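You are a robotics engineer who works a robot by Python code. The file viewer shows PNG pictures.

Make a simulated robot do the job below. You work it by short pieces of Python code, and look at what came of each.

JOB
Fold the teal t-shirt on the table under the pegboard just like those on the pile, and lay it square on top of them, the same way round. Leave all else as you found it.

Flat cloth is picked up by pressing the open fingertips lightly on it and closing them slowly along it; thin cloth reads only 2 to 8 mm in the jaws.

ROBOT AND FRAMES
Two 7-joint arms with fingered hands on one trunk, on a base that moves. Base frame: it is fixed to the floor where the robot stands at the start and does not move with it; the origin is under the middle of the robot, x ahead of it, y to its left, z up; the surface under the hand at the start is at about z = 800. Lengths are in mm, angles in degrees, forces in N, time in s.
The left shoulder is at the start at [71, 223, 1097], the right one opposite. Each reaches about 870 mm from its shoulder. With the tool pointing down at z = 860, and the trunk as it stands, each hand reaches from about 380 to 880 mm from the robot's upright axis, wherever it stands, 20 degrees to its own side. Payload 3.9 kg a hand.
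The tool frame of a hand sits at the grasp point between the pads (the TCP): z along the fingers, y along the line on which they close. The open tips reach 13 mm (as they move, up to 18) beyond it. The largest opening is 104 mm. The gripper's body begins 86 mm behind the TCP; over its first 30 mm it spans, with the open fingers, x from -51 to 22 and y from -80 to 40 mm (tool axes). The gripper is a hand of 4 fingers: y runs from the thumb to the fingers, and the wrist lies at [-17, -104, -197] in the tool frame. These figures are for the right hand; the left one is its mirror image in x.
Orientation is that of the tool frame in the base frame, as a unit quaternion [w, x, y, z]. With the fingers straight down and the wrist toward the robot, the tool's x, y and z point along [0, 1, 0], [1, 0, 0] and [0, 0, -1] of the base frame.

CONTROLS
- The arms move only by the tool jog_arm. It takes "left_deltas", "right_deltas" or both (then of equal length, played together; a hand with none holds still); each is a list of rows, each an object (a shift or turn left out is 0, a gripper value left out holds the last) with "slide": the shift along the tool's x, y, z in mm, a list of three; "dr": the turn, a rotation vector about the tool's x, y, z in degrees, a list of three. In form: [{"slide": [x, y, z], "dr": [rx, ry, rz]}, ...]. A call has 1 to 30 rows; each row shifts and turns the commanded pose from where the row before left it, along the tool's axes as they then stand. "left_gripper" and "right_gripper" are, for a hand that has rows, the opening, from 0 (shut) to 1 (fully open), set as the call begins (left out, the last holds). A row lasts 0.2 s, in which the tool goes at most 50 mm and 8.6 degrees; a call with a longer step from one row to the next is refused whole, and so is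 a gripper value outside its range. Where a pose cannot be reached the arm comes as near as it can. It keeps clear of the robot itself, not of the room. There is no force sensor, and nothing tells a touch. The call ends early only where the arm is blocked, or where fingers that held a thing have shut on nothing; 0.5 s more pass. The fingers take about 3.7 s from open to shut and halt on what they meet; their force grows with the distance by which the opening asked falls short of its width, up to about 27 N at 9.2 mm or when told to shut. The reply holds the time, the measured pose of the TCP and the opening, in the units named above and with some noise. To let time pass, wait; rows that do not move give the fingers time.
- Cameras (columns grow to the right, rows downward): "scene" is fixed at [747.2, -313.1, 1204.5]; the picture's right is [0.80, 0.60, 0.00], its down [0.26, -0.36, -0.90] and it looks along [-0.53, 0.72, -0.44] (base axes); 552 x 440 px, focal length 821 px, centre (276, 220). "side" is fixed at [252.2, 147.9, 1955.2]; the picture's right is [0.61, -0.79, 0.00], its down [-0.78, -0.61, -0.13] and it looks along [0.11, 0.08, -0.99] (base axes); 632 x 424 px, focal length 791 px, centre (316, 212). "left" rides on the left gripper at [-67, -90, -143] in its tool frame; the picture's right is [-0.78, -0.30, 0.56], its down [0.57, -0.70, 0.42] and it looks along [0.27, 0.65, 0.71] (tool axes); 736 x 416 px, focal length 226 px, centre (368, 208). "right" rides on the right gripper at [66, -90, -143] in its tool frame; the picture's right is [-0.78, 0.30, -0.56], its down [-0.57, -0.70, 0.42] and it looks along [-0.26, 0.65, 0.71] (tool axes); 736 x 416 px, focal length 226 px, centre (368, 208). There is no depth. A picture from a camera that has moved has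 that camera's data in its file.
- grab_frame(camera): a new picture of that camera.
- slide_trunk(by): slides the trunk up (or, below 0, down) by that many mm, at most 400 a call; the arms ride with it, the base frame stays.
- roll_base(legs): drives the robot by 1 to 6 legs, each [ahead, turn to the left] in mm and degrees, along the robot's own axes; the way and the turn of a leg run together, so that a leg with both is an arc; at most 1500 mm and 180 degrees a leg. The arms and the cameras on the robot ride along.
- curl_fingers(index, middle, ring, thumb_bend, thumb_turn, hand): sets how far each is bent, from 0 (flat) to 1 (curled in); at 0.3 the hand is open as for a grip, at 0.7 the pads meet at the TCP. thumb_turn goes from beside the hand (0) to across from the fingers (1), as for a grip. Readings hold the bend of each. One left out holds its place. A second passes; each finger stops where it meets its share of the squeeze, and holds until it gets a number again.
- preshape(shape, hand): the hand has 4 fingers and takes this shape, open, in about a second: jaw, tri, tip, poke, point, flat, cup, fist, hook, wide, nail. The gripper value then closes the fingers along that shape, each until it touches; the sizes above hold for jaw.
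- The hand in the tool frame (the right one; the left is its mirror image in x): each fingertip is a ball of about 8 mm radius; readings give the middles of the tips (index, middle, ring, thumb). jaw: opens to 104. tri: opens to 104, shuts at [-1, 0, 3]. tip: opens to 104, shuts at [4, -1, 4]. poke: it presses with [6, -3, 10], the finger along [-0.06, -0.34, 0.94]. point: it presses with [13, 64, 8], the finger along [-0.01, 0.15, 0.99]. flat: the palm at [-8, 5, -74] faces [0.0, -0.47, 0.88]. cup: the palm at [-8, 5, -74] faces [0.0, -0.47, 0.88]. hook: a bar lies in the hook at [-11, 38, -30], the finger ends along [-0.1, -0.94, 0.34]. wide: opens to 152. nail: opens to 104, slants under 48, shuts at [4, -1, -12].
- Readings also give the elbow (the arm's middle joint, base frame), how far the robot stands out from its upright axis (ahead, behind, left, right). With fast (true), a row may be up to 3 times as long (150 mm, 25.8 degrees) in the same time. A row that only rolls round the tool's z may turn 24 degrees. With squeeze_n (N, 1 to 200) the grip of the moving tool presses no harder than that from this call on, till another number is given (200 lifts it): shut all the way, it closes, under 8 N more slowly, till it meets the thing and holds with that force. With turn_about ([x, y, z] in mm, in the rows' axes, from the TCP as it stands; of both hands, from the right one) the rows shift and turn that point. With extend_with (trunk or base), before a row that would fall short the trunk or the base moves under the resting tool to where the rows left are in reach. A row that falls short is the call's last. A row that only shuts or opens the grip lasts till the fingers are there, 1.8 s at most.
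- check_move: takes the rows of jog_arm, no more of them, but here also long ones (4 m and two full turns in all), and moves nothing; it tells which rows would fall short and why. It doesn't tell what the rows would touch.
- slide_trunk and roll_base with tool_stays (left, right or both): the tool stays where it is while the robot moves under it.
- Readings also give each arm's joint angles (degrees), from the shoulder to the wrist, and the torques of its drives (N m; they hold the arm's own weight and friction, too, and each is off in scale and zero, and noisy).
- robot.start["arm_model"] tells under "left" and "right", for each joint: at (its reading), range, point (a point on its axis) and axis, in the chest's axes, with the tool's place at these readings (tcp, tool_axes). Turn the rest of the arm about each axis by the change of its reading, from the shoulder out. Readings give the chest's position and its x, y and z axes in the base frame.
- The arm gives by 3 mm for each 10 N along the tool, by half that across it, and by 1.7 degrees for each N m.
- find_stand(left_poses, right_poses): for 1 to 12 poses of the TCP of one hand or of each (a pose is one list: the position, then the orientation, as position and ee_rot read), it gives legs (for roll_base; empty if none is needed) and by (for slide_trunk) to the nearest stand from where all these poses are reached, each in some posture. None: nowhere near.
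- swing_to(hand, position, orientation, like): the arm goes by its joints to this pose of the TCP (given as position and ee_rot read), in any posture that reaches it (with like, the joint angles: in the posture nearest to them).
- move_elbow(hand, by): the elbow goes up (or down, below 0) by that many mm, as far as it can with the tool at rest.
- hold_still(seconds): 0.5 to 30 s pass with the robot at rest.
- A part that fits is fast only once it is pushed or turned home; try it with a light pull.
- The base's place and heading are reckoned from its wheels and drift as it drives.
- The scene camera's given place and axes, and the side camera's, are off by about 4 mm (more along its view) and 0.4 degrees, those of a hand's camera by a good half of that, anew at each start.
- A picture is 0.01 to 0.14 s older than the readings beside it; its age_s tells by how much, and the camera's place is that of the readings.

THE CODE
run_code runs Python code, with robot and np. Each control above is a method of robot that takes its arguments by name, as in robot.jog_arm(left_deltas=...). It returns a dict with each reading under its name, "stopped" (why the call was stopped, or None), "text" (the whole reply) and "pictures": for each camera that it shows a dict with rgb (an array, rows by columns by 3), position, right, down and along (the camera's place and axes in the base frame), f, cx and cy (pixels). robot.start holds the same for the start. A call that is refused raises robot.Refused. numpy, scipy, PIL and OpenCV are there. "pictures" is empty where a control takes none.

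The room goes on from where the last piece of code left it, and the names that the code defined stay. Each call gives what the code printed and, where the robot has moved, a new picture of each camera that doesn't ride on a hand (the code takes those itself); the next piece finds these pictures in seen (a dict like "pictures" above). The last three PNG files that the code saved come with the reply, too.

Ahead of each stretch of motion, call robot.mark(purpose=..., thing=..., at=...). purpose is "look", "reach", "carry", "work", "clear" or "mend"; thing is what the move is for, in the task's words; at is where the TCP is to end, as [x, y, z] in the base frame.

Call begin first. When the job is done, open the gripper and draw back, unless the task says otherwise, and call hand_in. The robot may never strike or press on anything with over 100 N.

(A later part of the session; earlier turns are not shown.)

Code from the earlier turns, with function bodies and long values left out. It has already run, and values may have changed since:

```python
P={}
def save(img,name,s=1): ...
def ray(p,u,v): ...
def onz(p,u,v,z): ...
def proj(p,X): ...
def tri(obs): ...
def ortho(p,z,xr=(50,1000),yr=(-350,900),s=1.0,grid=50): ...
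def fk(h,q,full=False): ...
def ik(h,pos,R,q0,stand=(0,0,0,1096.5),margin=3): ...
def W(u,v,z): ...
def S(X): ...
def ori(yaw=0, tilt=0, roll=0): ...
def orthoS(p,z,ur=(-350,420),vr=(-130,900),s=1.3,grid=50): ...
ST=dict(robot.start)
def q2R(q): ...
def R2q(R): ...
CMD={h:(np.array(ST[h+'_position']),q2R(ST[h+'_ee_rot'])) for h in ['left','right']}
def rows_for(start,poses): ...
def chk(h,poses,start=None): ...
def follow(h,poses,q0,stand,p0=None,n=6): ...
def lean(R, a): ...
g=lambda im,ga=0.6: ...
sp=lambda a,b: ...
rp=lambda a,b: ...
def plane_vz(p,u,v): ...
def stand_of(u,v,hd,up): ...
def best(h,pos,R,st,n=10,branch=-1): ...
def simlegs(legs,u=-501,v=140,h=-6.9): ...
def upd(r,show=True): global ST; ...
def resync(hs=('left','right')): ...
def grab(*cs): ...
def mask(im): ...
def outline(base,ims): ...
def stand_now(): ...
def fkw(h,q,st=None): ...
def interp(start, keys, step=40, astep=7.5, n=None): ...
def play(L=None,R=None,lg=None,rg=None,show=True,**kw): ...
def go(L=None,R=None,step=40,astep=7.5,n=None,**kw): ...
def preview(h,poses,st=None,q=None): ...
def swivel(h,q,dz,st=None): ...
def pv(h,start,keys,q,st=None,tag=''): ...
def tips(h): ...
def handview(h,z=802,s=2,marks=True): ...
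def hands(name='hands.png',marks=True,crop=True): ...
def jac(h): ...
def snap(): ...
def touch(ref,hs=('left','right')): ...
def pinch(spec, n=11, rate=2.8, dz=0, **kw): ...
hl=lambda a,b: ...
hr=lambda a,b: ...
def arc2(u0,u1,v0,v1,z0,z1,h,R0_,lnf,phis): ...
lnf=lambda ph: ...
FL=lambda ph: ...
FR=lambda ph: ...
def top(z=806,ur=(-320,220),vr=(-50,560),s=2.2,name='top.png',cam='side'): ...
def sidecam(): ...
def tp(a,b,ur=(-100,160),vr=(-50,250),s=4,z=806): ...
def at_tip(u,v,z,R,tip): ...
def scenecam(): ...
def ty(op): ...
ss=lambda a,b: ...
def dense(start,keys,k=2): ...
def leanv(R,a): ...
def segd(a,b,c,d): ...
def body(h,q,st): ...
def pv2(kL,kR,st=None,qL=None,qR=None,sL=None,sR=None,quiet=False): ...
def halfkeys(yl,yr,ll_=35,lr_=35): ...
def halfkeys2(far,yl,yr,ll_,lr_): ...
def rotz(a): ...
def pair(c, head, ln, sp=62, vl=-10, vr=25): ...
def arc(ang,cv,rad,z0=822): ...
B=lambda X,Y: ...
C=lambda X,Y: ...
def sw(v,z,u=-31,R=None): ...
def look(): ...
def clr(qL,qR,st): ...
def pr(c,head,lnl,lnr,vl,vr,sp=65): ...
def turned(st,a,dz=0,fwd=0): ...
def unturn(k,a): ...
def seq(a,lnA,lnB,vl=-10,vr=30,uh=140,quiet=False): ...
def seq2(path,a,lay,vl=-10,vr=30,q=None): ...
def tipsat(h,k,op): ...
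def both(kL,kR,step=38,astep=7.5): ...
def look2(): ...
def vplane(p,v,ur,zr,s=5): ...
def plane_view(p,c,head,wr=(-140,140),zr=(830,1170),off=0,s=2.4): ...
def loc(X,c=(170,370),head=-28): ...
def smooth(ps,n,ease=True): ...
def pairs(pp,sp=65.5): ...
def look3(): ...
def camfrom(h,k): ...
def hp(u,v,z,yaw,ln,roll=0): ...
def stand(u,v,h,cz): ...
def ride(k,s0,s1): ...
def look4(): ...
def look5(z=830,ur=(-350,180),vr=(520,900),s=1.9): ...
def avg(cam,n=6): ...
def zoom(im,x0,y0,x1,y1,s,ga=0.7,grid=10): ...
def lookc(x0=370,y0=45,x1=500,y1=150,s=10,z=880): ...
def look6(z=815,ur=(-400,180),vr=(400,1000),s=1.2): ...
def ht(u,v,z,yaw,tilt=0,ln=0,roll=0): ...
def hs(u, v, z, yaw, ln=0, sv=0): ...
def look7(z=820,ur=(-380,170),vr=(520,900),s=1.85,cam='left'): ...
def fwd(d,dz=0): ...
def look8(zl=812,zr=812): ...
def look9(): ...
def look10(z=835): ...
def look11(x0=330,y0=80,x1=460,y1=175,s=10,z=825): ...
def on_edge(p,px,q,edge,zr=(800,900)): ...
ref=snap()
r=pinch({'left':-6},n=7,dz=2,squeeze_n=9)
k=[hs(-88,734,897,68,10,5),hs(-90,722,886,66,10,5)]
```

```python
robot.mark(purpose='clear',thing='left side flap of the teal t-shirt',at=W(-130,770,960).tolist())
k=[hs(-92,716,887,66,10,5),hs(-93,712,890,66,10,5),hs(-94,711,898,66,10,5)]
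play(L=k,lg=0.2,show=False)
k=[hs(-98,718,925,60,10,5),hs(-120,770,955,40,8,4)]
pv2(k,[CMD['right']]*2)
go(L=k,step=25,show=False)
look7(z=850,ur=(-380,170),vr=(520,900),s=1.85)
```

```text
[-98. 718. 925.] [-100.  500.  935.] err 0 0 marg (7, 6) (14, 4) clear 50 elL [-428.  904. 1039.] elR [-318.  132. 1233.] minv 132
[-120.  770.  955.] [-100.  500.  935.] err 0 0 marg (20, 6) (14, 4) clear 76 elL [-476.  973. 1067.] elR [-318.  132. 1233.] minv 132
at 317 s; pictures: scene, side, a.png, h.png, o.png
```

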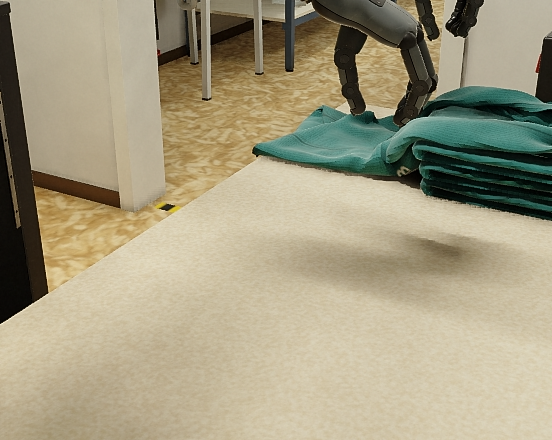

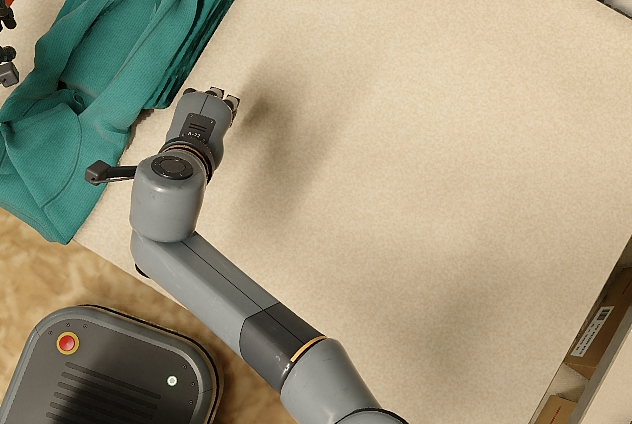

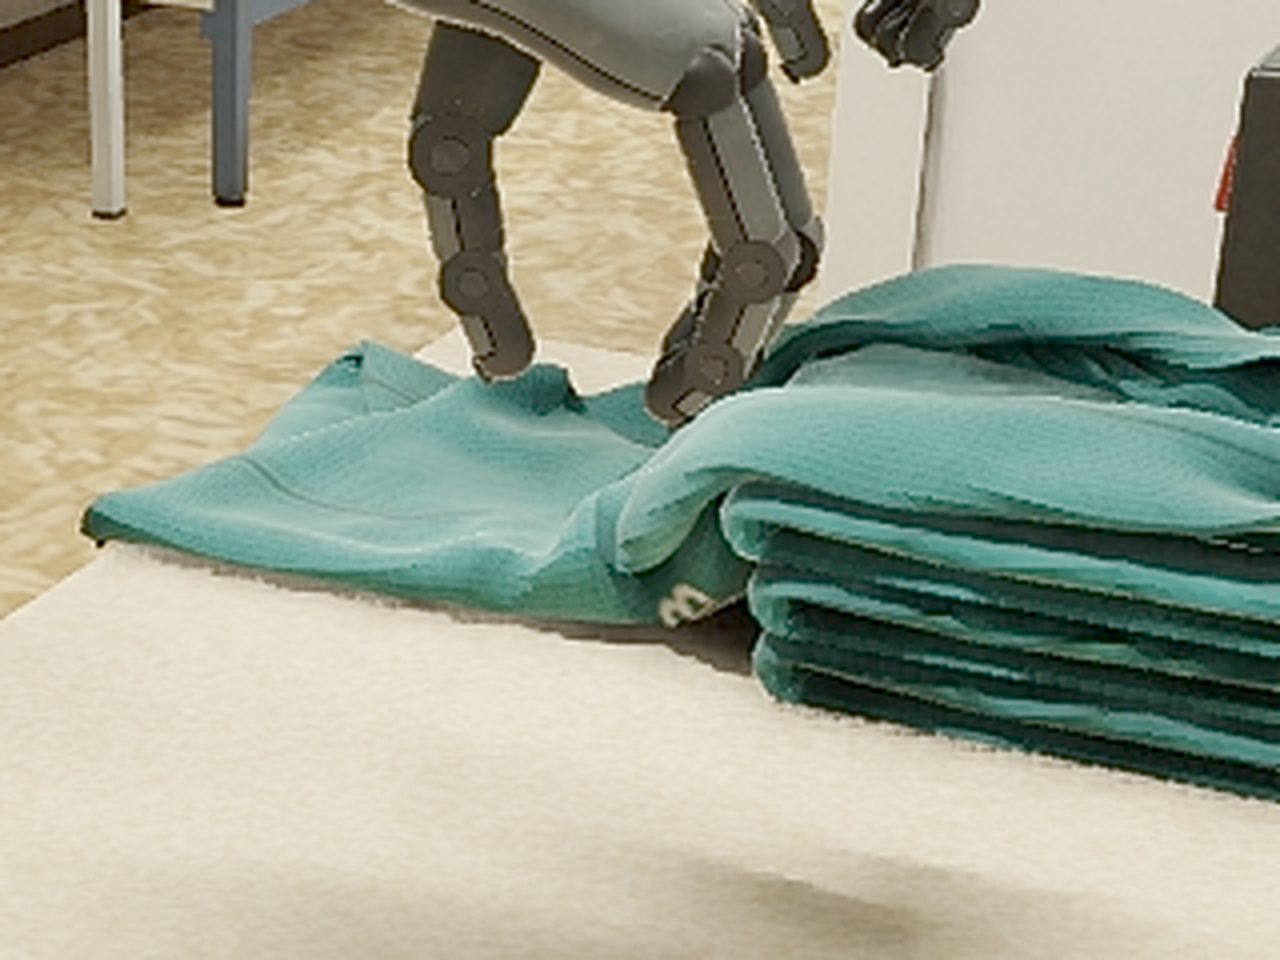

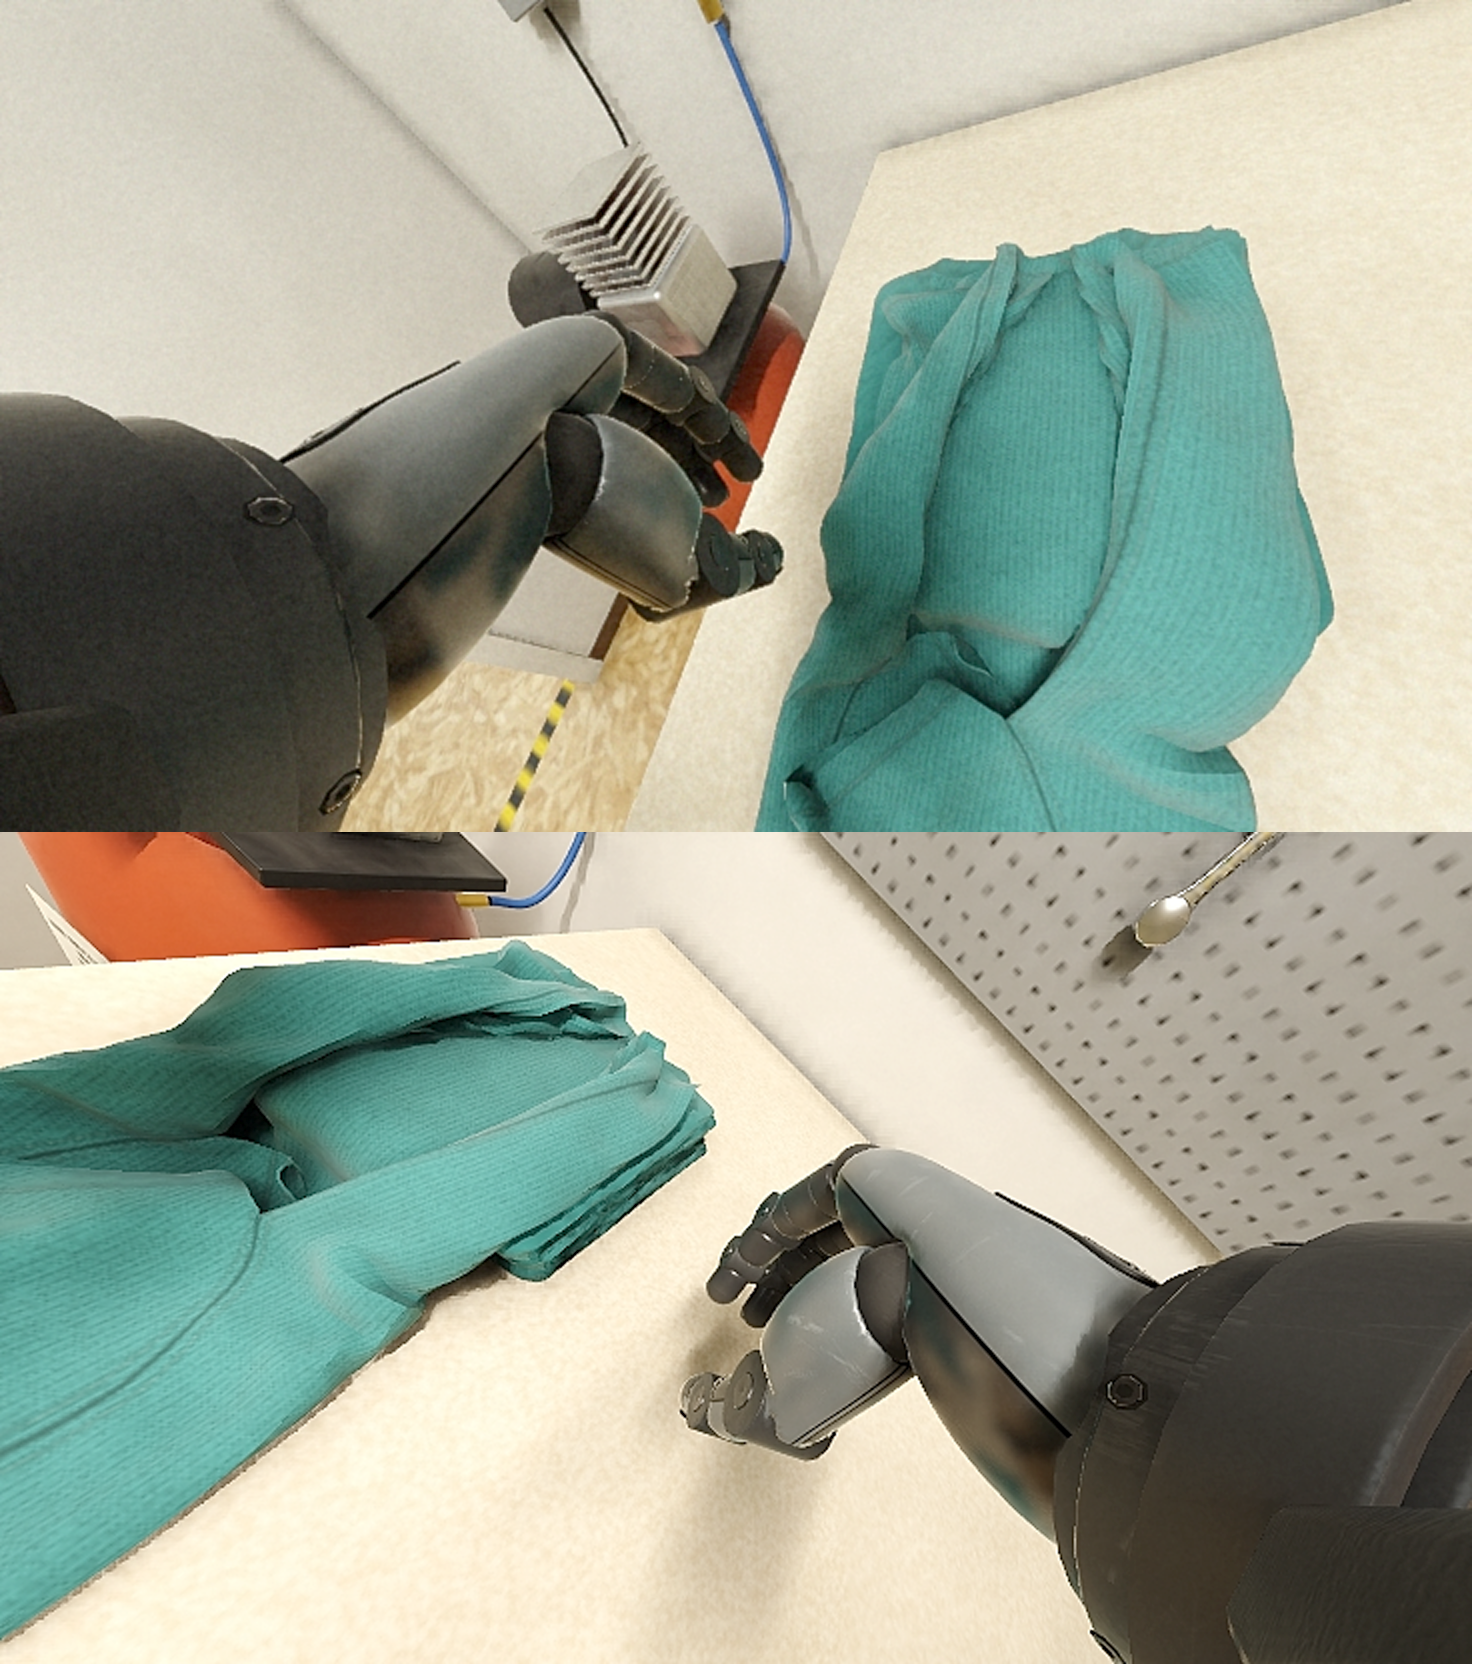

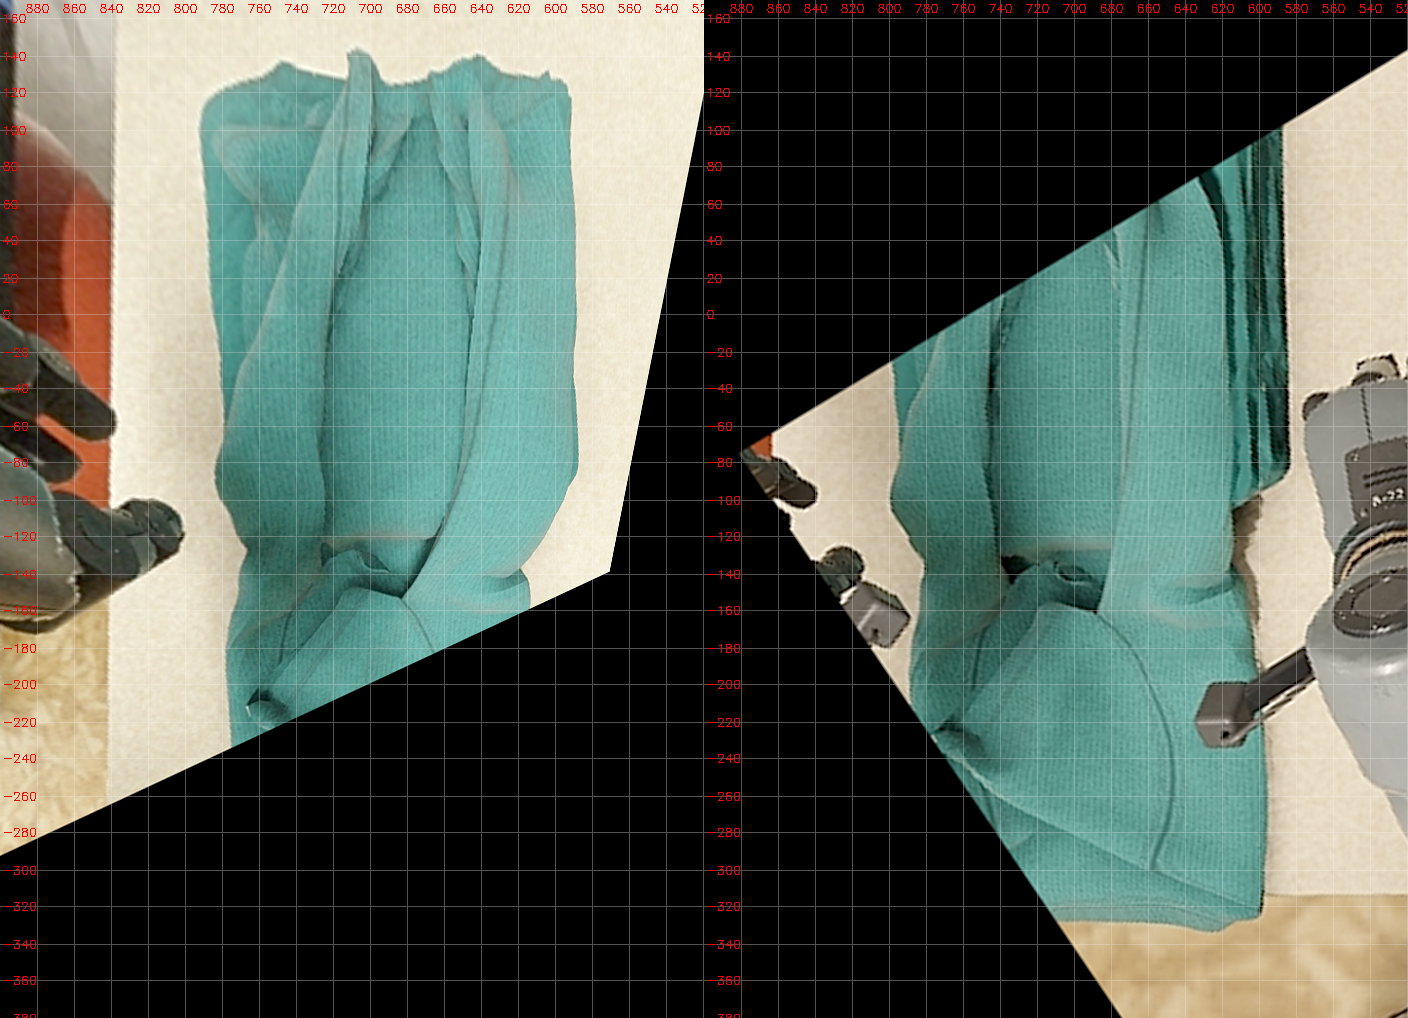

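```python
im=avg('side',5);p=sidecam();p=dict(p);p['rgb']=im.astype(np.uint8)
save(g(orthoS(p,812,(-360,-100),(560,840),4,20),0.7),'o.png')
im=avg('scene',5)
save(g(zoom(im.astype(np.uint8),240,90,430,190,8),0.6),'a.png')
print(stand_now())
for nm,px in[('R corner',(254,150)),('L corner top',(322,106))]:
    for z in (812,825,835):print(nm,z,S(onz(scenecam(),*px,z)).round())
```

```text
(-204.7, 365.2, np.float64(17.837006988086813), 1197.6)
R corner 812 [-316.  593.  812.]
R corner 825 [-299.  564.  825.]
R corner 835 [-285.  542.  835.]
L corner top 812 [-321.  798.  812.]
L corner top 825 [-303.  763.  825.]
L corner top 835 [-290.  736.  835.]
at 317 s; pictures: o.png, a.png
```

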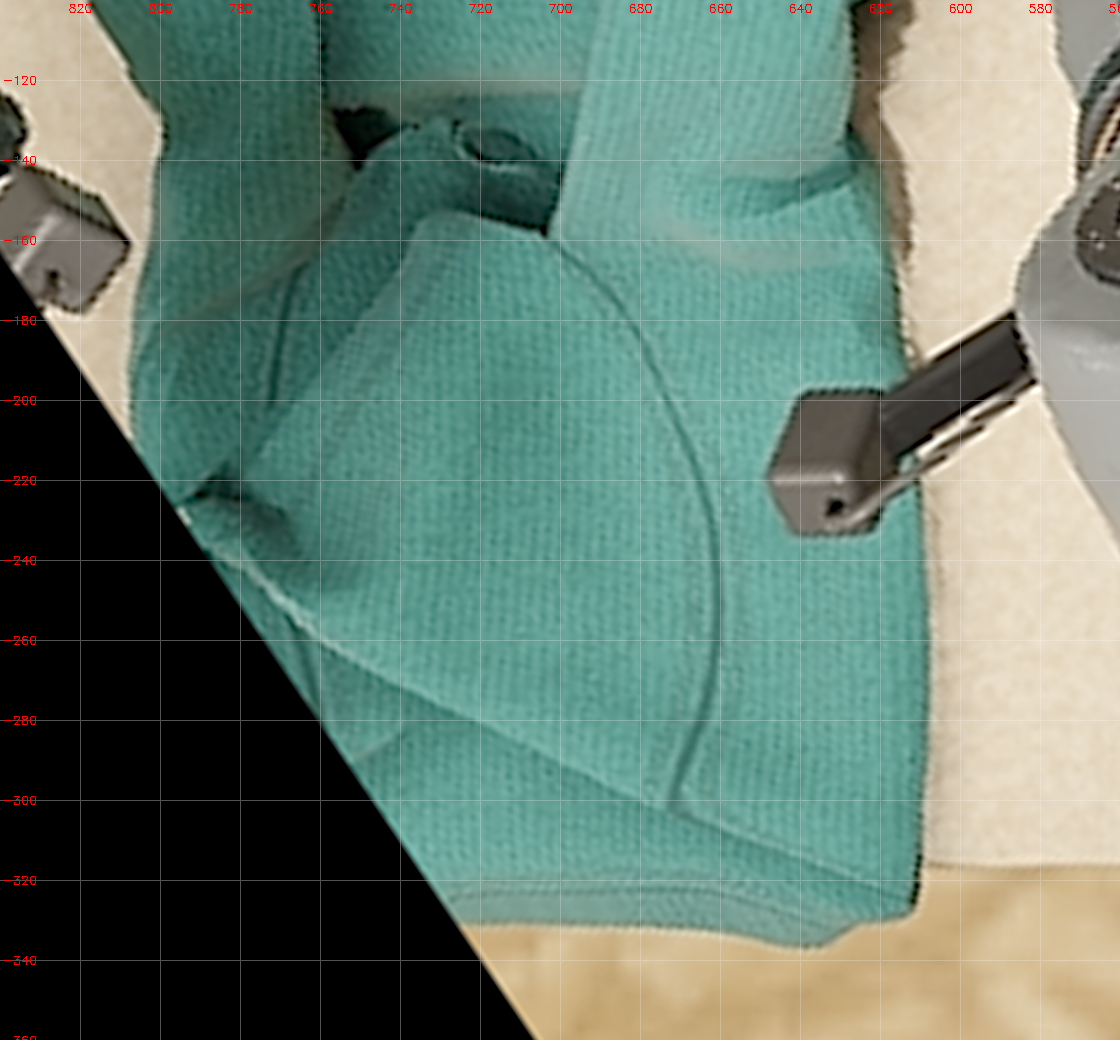

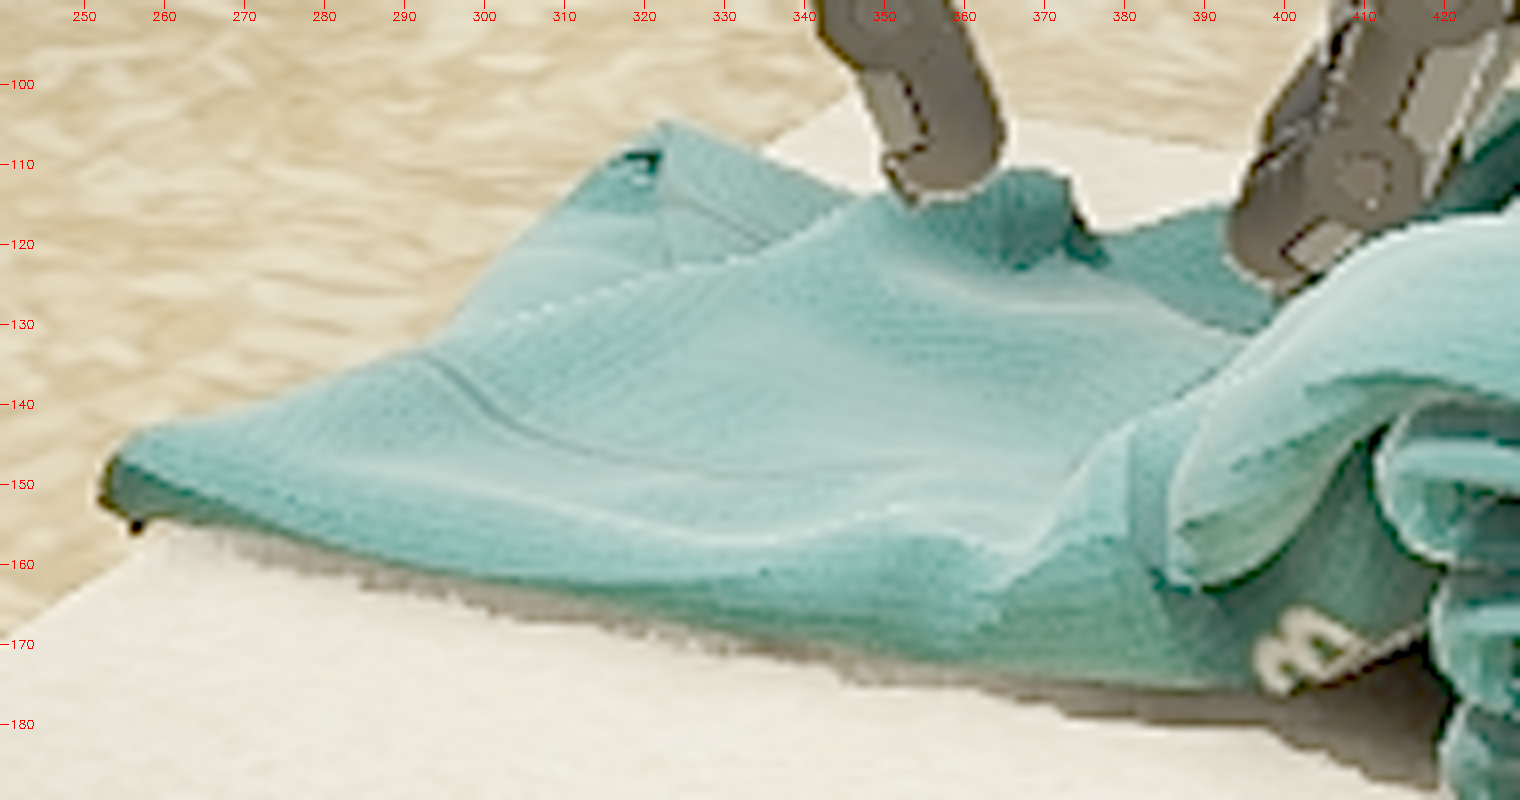

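```python
p0=dict(sidecam());p0['rgb']=robot.start['pictures']['side']['rgb']
save(g(orthoS(p0,803,(-350,420),(-130,900),1.3,50),0.7),'o.png')
st1=fwd(0,75)
qL=np.array(ST['left_joint angles']);qR=np.array(ST['right_joint angles'])
kL=[hs(-230,775,960,5,10,0),hs(-300,772,860,-10,20,0),hs(-305,772,806,-10,20,0),hs(-283,770,814,-10,3,0),hs(-270,770,880,-10,3,0),hs(-170,770,925,-10,-5,0),hs(-120,770,935,-10,-8,0)]
kR=[hs(-220,580,950,20,10,0),hs(-310,625,860,25,20,0),hs(-315,625,806,25,20,0),hs(-292,636,814,25,3,0),hs(-275,636,880,25,3,0),hs(-170,636,925,25,-5,0),hs(-120,636,935,25,-8,0)]
q=pv2(kL,kR,st1)
```

```text
[-230.  775.  960.] [-220.  580.  950.] err 0 0 marg (6, 4) (9, 4) clear 52 elL [-602. 1035. 1185.] elR [-276.  202. 1228.] minv 138
[-300.  772.  860.] [-310.  625.  860.] err 0 0 marg (19, 4) (20, 6) clear 38 elL [-679. 1025. 1164.] elR [-286.  290. 1132.] minv 222
[-305.  772.  806.] [-315.  625.  806.] err 0 0 marg (30, 4) (23, 6) clear 38 elL [-684. 1007. 1131.] elR [-300.  300. 1110.] minv 294
[-283.  770.  814.] [-292.  636.  814.] err 0 0 marg (22, 4) (29, 4) clear 25 elL [-610. 1027. 1160.] elR [-282.  276. 1144.] minv 276
[-270.  770.  880.] [-275.  636.  880.] err 0 0 marg (12, 4) (19, 4) clear 24 elL [-601. 1040. 1201.] elR [-268.  263. 1181.] minv 263
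[-170.  770.  925.] [-170.  636.  925.] err 0 0 marg (22, 4) (27, 4) clear 24 elL [-513. 1023. 1216.] elR [-257.  244. 1239.] minv 244
[-120.  770.  935.] [-120.  636.  935.] err 0 0 marg (33, 4) (35, 4) clear 24 elL [-473. 1003. 1217.] elR [-253.  251. 1253.] minv 247
at 317 s; pictures: o.png
```

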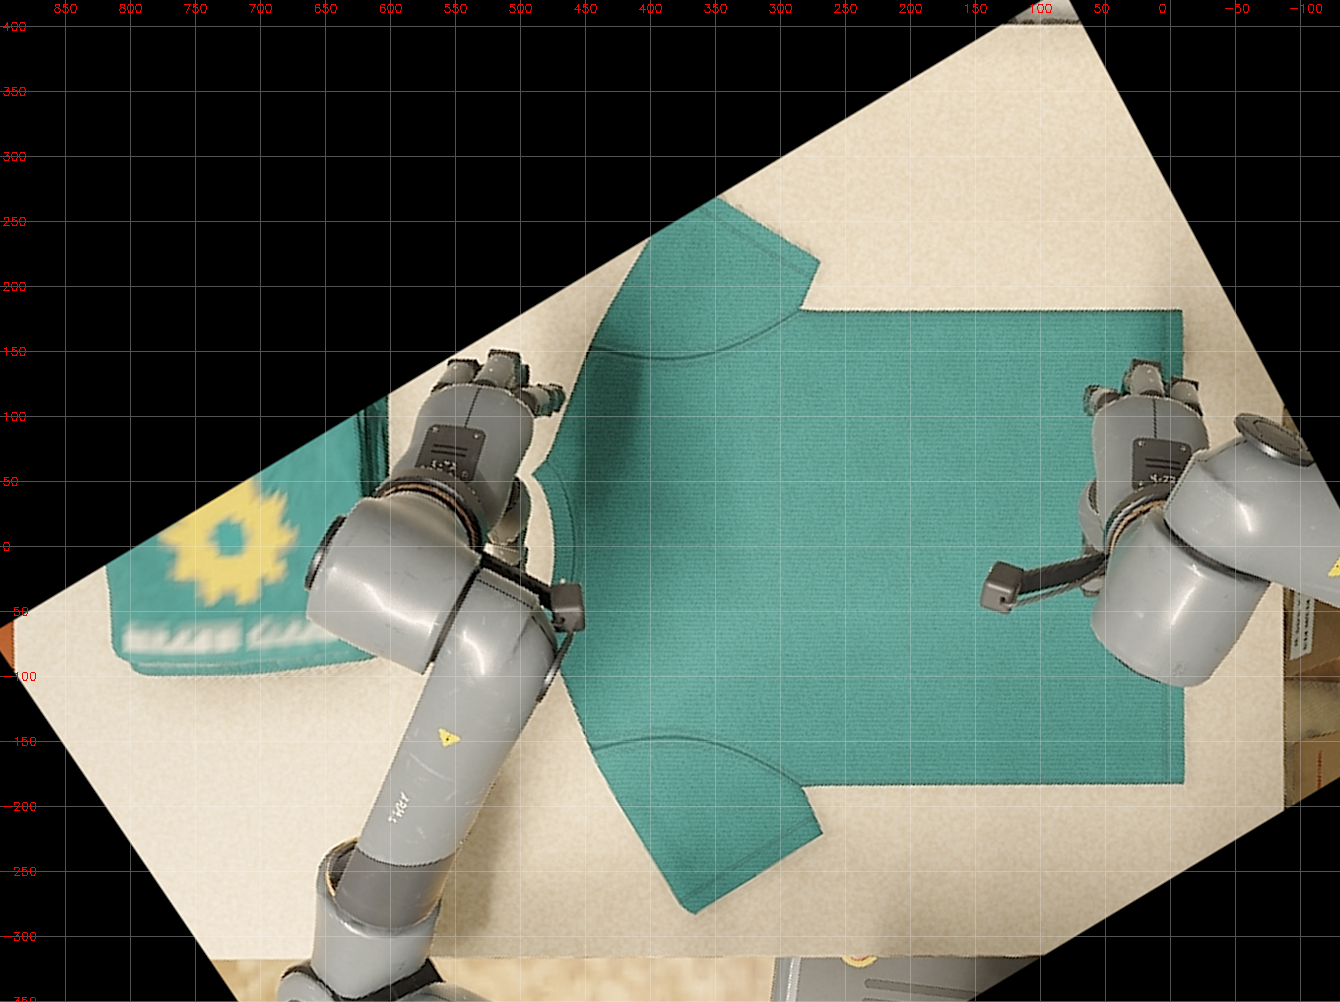

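```python
def arc(s,d,t,dz=0):
    a=np.radians(s[2]+t/2);return (s[0]+d*np.cos(a),s[1]+d*np.sin(a),s[2]+t,s[3]+dz)
for dz in (0,):
    st2=arc(st1,140,-2.5,dz)
    a,b=ride(kL[5],st1,st2),ride(kR[5],st1,st2);print(S(a[0]).round(),S(b[0]).round())
    q0=pv2(kL[:6],kR[:6],st1,quiet=True)
    k2L=[hs(20,768,925,-10,-15,0),hs(70,768,900,-10,-25,0),hs(110,768,895,-10,-20,0),hs(150,768,890,-10,-10,0),hs(150,768,940,-10,-5,0),hs(-150,760,930,-10,10,0),hs(-145,760,845,-10,20,0)]
    k2R=[hs(20,634,925,25,-15,0),hs(70,634,900,25,-25,0),hs(110,634,895,25,-20,0),hs(150,634,890,25,-10,0),hs(150,634,940,25,-5,0),hs(-150,630,930,25,10,0),hs(-145,630,845,25,20,0)]
    pv2(k2L,k2R,st2,*q0)
```

```text
[-22. 772. 925.] [-28. 638. 925.]
[ 20. 768. 925.] [ 20. 634. 925.] err 0 0 marg (37, 4) (39, 4) clear 24 elL [-302. 1009. 1214.] elR [-126.  262. 1253.] minv 254
[ 70. 768. 900.] [ 70. 634. 900.] err 0 0 marg (50, 6) (58, 2) clear 24 elL [-247.  951. 1201.] elR [-120.  304. 1232.] minv 279
[110. 768. 895.] [110. 634. 895.] err 0 0 marg (55, 6) (55, 2) clear 24 elL [-235.  930. 1196.] elR [-119.  320. 1227.] minv 311
[150. 768. 890.] [150. 634. 890.] err 0 0 marg (60, 2) (54, 2) clear 24 elL [-234.  923. 1187.] elR [-120.  325. 1220.] minv 322
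[150. 768. 940.] [150. 634. 940.] err 0 0 marg (63, 4) (56, 3) clear 24 elL [-246.  951. 1203.] elR [-118.  301. 1244.] minv 301
[-150.  760.  930.] [-150.  630.  930.] err 0 0 marg (3, 4) (10, 4) clear 20 elL [-384. 1058. 1306.] elR [-153.  249. 1170.] minv 234
[-145.  760.  845.] [-145.  630.  845.] err 0 0 marg (21, 4) (27, 4) clear 20 elL [-351. 1041. 1231.] elR [-169.  274. 1126.] minv 256
at 317 s; pictures: none, as the robot has not moved
```

```python
robot.mark(purpose='reach',thing='shoulder edge of the teal t-shirt',at=W(-312,703,850).tolist())
upd(robot.slide_trunk(by=75),False);resync()
print(stand_now(),S(CMD['left'][0]).round(),S(CMD['right'][0]).round())
kL=[hs(-200,775,965,18,12,0),hs(-270,774,900,-2,18,0),hs(-306,774,850,-10,20,0)]
kR=[hs(-190,560,955,18,8,0),hs(-275,605,895,23,17,0),hs(-318,622,850,25,20,0)]
pv2(kL,kR)
```

```text
(-203.9, 365.1, np.float64(17.824343633084673), 1273.2) [-120.  770. 1028.] [-100.  500. 1009.]
[-200.  775.  965.] [-190.  560.  955.] err 0 0 marg (10, 4) (10, 4) clear 52 elL [-571. 1020. 1158.] elR [-282.  183. 1248.] minv 140
[-270.  774.  900.] [-275.  605.  895.] err 0 0 marg (13, 4) (17, 4) clear 43 elL [-643. 1034. 1181.] elR [-275.  253. 1168.] minv 197
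[-306.  774.  850.] [-318.  622.  850.] err 0 0 marg (21, 4) (19, 6) clear 43 elL [-665. 1030. 1174.] elR [-290.  291. 1125.] minv 272
at 318 s; pictures: scene, side
```

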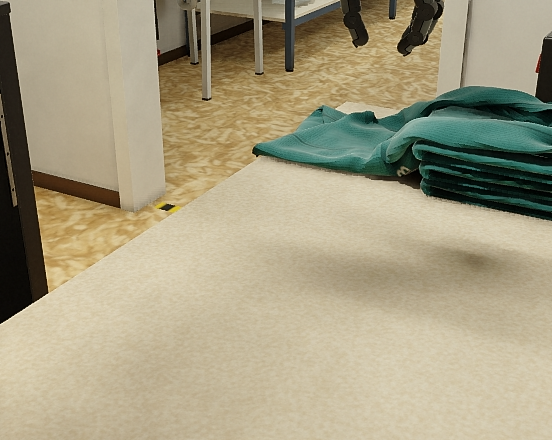

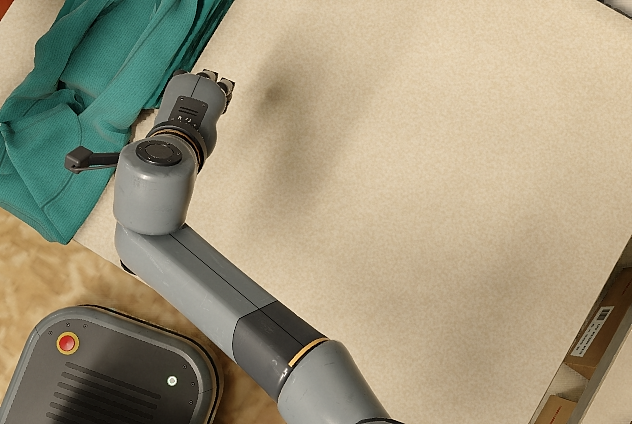

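```python
L,R=both(kL,kR,step=32)
play(L,R,lg=0.52,rg=0.56,show=True)
grab('scene','left','right','side')
save(g(np.vstack([handview('left',z=805),handview('right',z=805)]),0.8),'h.png')
save(np.hstack([g(orthoS(P[c],808,(-380,-180),(560,850),2.6,20),0.7) for c in ('left','right')]),'o.png')
for h in('left','right'):print(h,[S(t).round().tolist() for t in tips(h)])
```

```text
t 320.9 stopped None
left uvz [-306.   773.9  850.4] open 52.4 q [1.7, 74.8, -65.4, 122.9, -48.6, -37.3, 103.3] elbow [-668. 1029. 1172.]
right uvz [-319.5  621.9  851.4] open 57.4 q [55.5, 28.8, -117.3, 118.7, -14.1, -95.4, 113.5] elbow [-292.  290. 1124.]
left [[-274.0, 759.0, 857.0], [-272.0, 779.0, 859.0], [-269.0, 801.0, 863.0], [-338.0, 780.0, 834.0]]
right [[-292.0, 646.0, 857.0], [-283.0, 627.0, 860.0], [-275.0, 608.0, 868.0], [-351.0, 606.0, 837.0]]
at 321 s; pictures: scene, side, h.png, o.png
```

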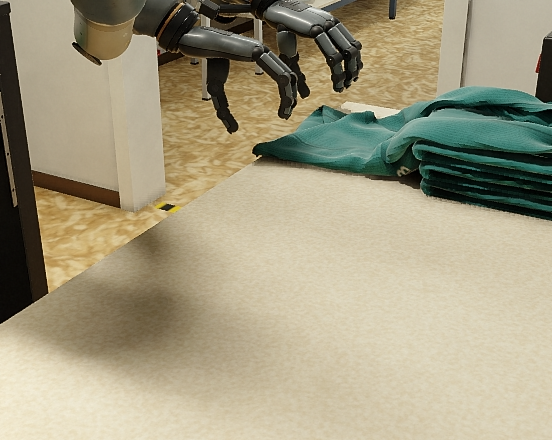

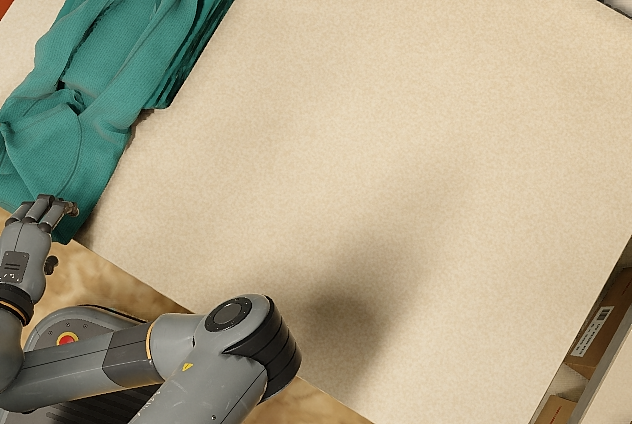

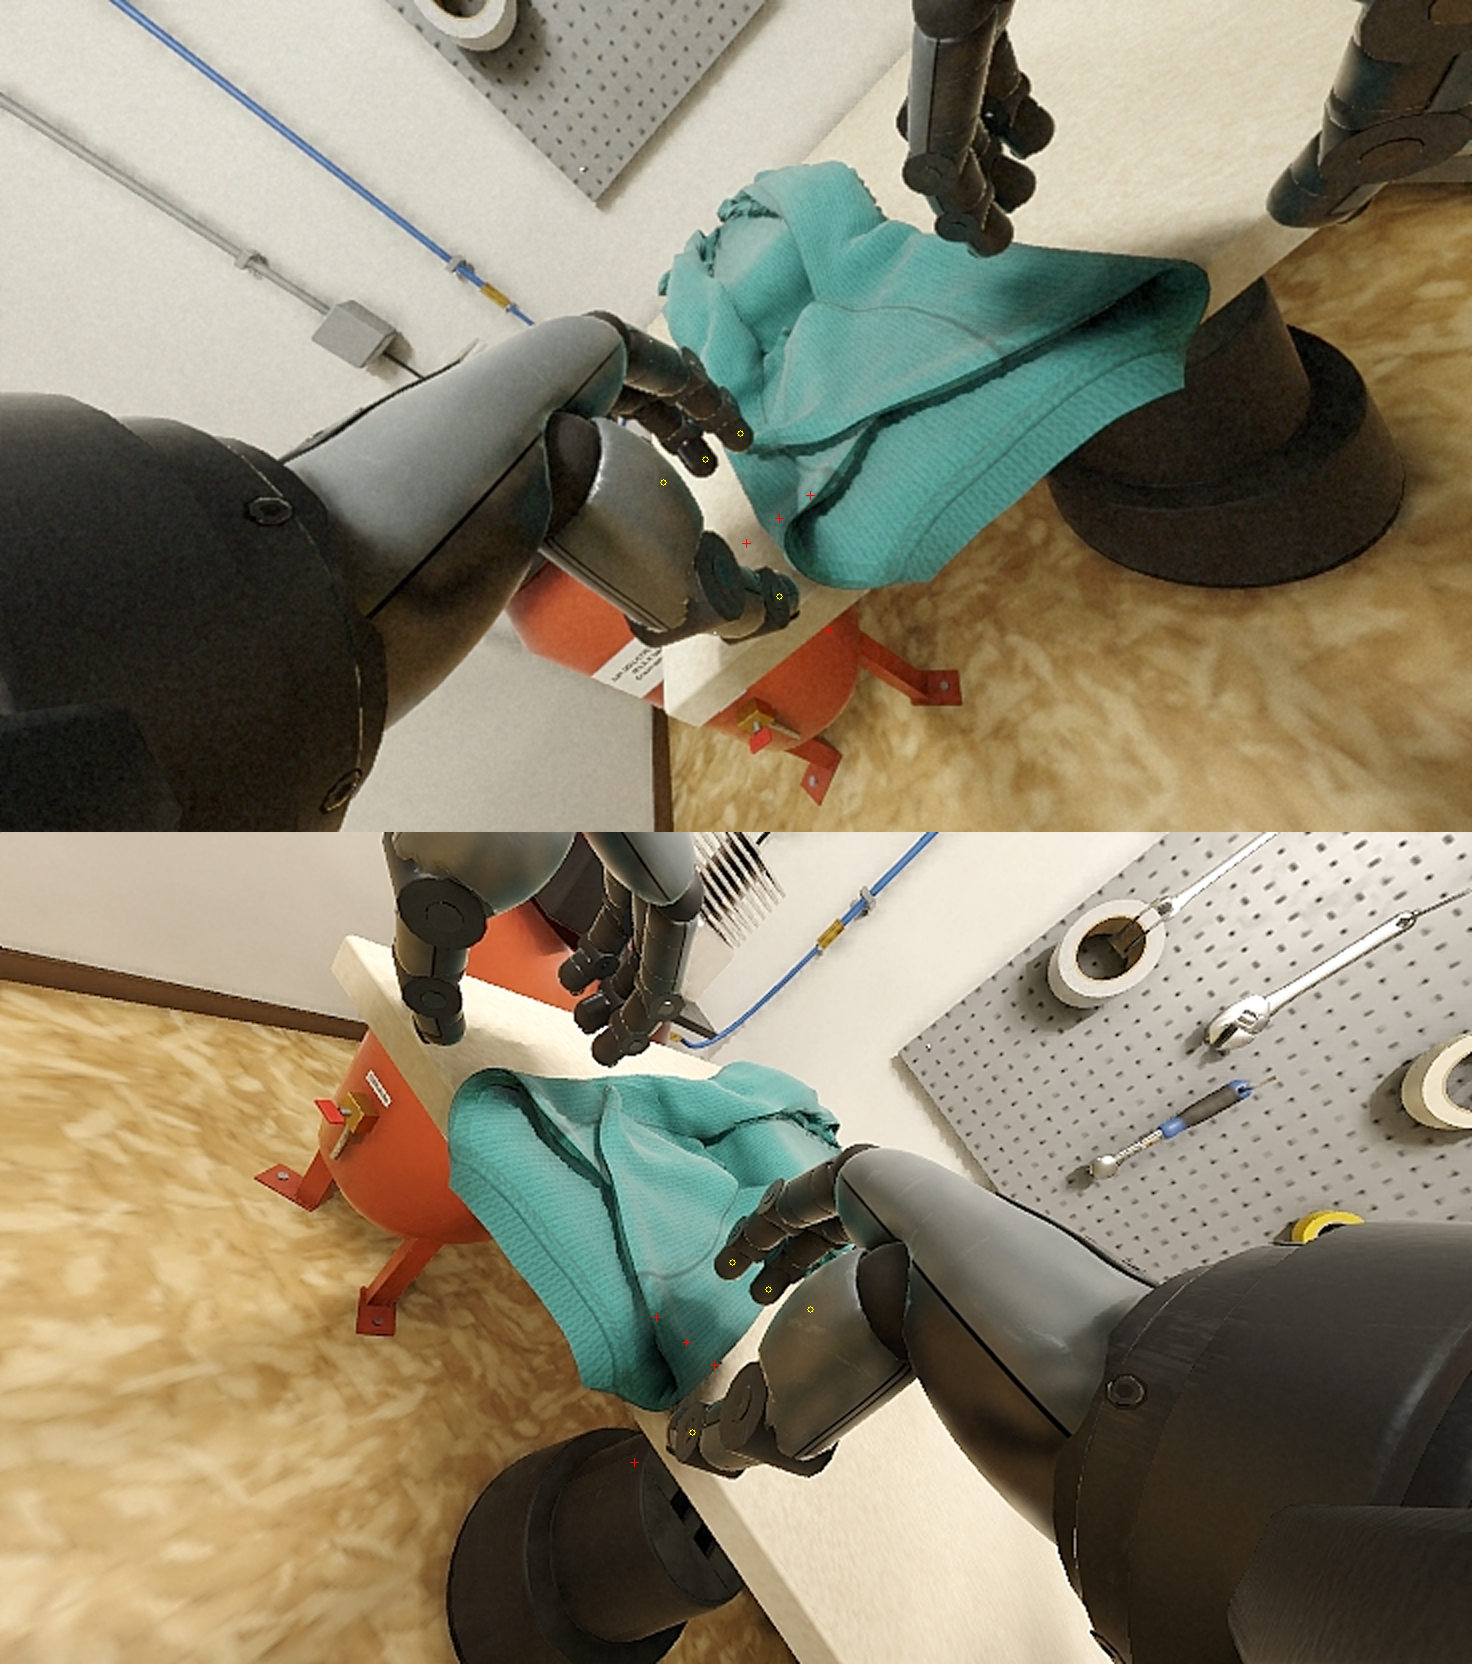

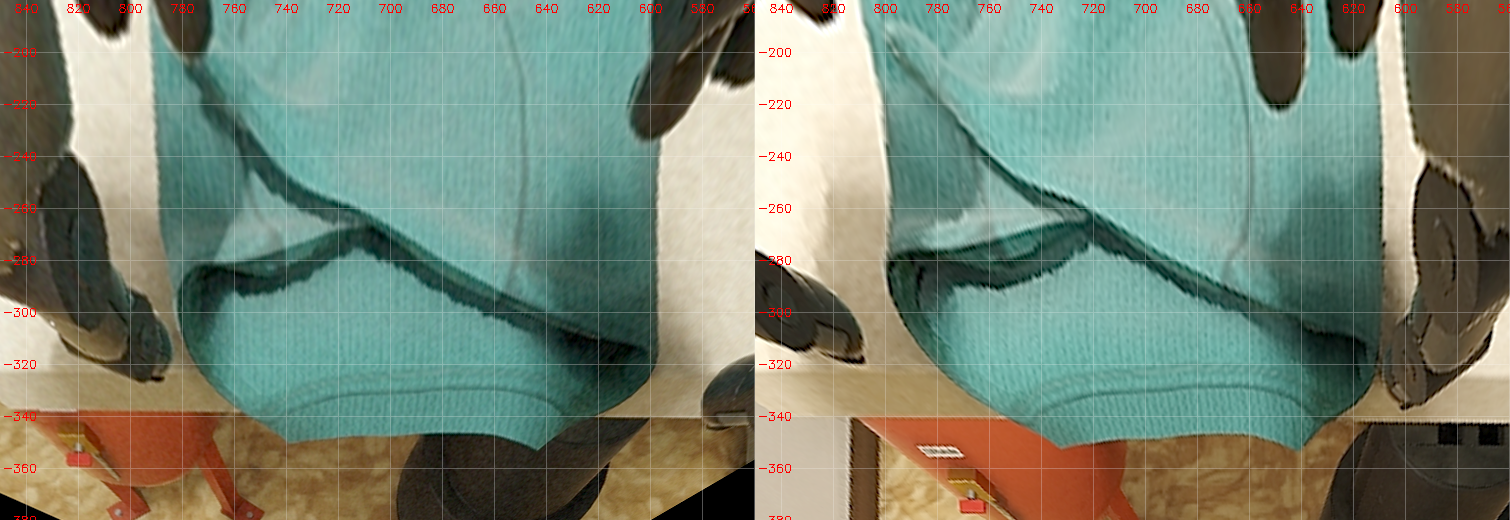

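```python
def T(a,b,nm):
    X,e=tri([(P['left'],a[0]/2-0.25,a[1]/2-0.25),(P['right'],b[0]/2-0.25,(b[1]-832)/2-0.25)]);print(nm,S(X).round(),e)
T((930,581),(450,1187),'L neck')
T((1185,386),(582,1388),'R neck')
T((668,697),(347,936),'table corner')
T((1000,357),(645,1277),'R armhole top')
T((843,452),(566,1140),'L armhole top')
T((786,535),(492,1069),'L fold top')
T((1195,266),(680,1385),'R fold top')
T((875,415),(611,1190),'sleeve cross')
T((815,302),(735,1180),'R armpit')
save(g(zoom(P['left']['rgb'],310,100,630,370,4),0.8),'a.png')
save(g(zoom(P['right']['rgb'],150,40,440,340,4),0.8),'h.png')
```

```text
L neck [-342.  740.  795.] [array([-0.2, -0.3]), array([-0.3,  0.1])]
R neck [-350.  641.  804.] [array([0.1, 0.2]), array([ 0.1, -0. ])]
table corner [-333.  846.  823.] [array([1.3, 3.8]), array([ 4.1, -0.1])]
R armhole top [-310.  664.  826.] [array([-0.8, -1.1]), array([-1.1,  0.4])]
L armhole top [-311.  731.  838.] [array([1.9, 2.7]), array([ 2.7, -1.1])]
L fold top [-326.  766.  839.] [array([1.9, 3.1]), array([ 3.2, -0.9])]
R fold top [-343.  622.  835.] [array([-2.2, -2.6]), array([-2.4,  1.1])]
sleeve cross [-287.  711.  824.] [array([0.7, 1. ]), array([ 1. , -0.4])]
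R armpit [-212.  688.  851.] [array([0.3, 0.4]), array([ 0.4, -0.2])]
at 321 s; pictures: a.png, h.png
```

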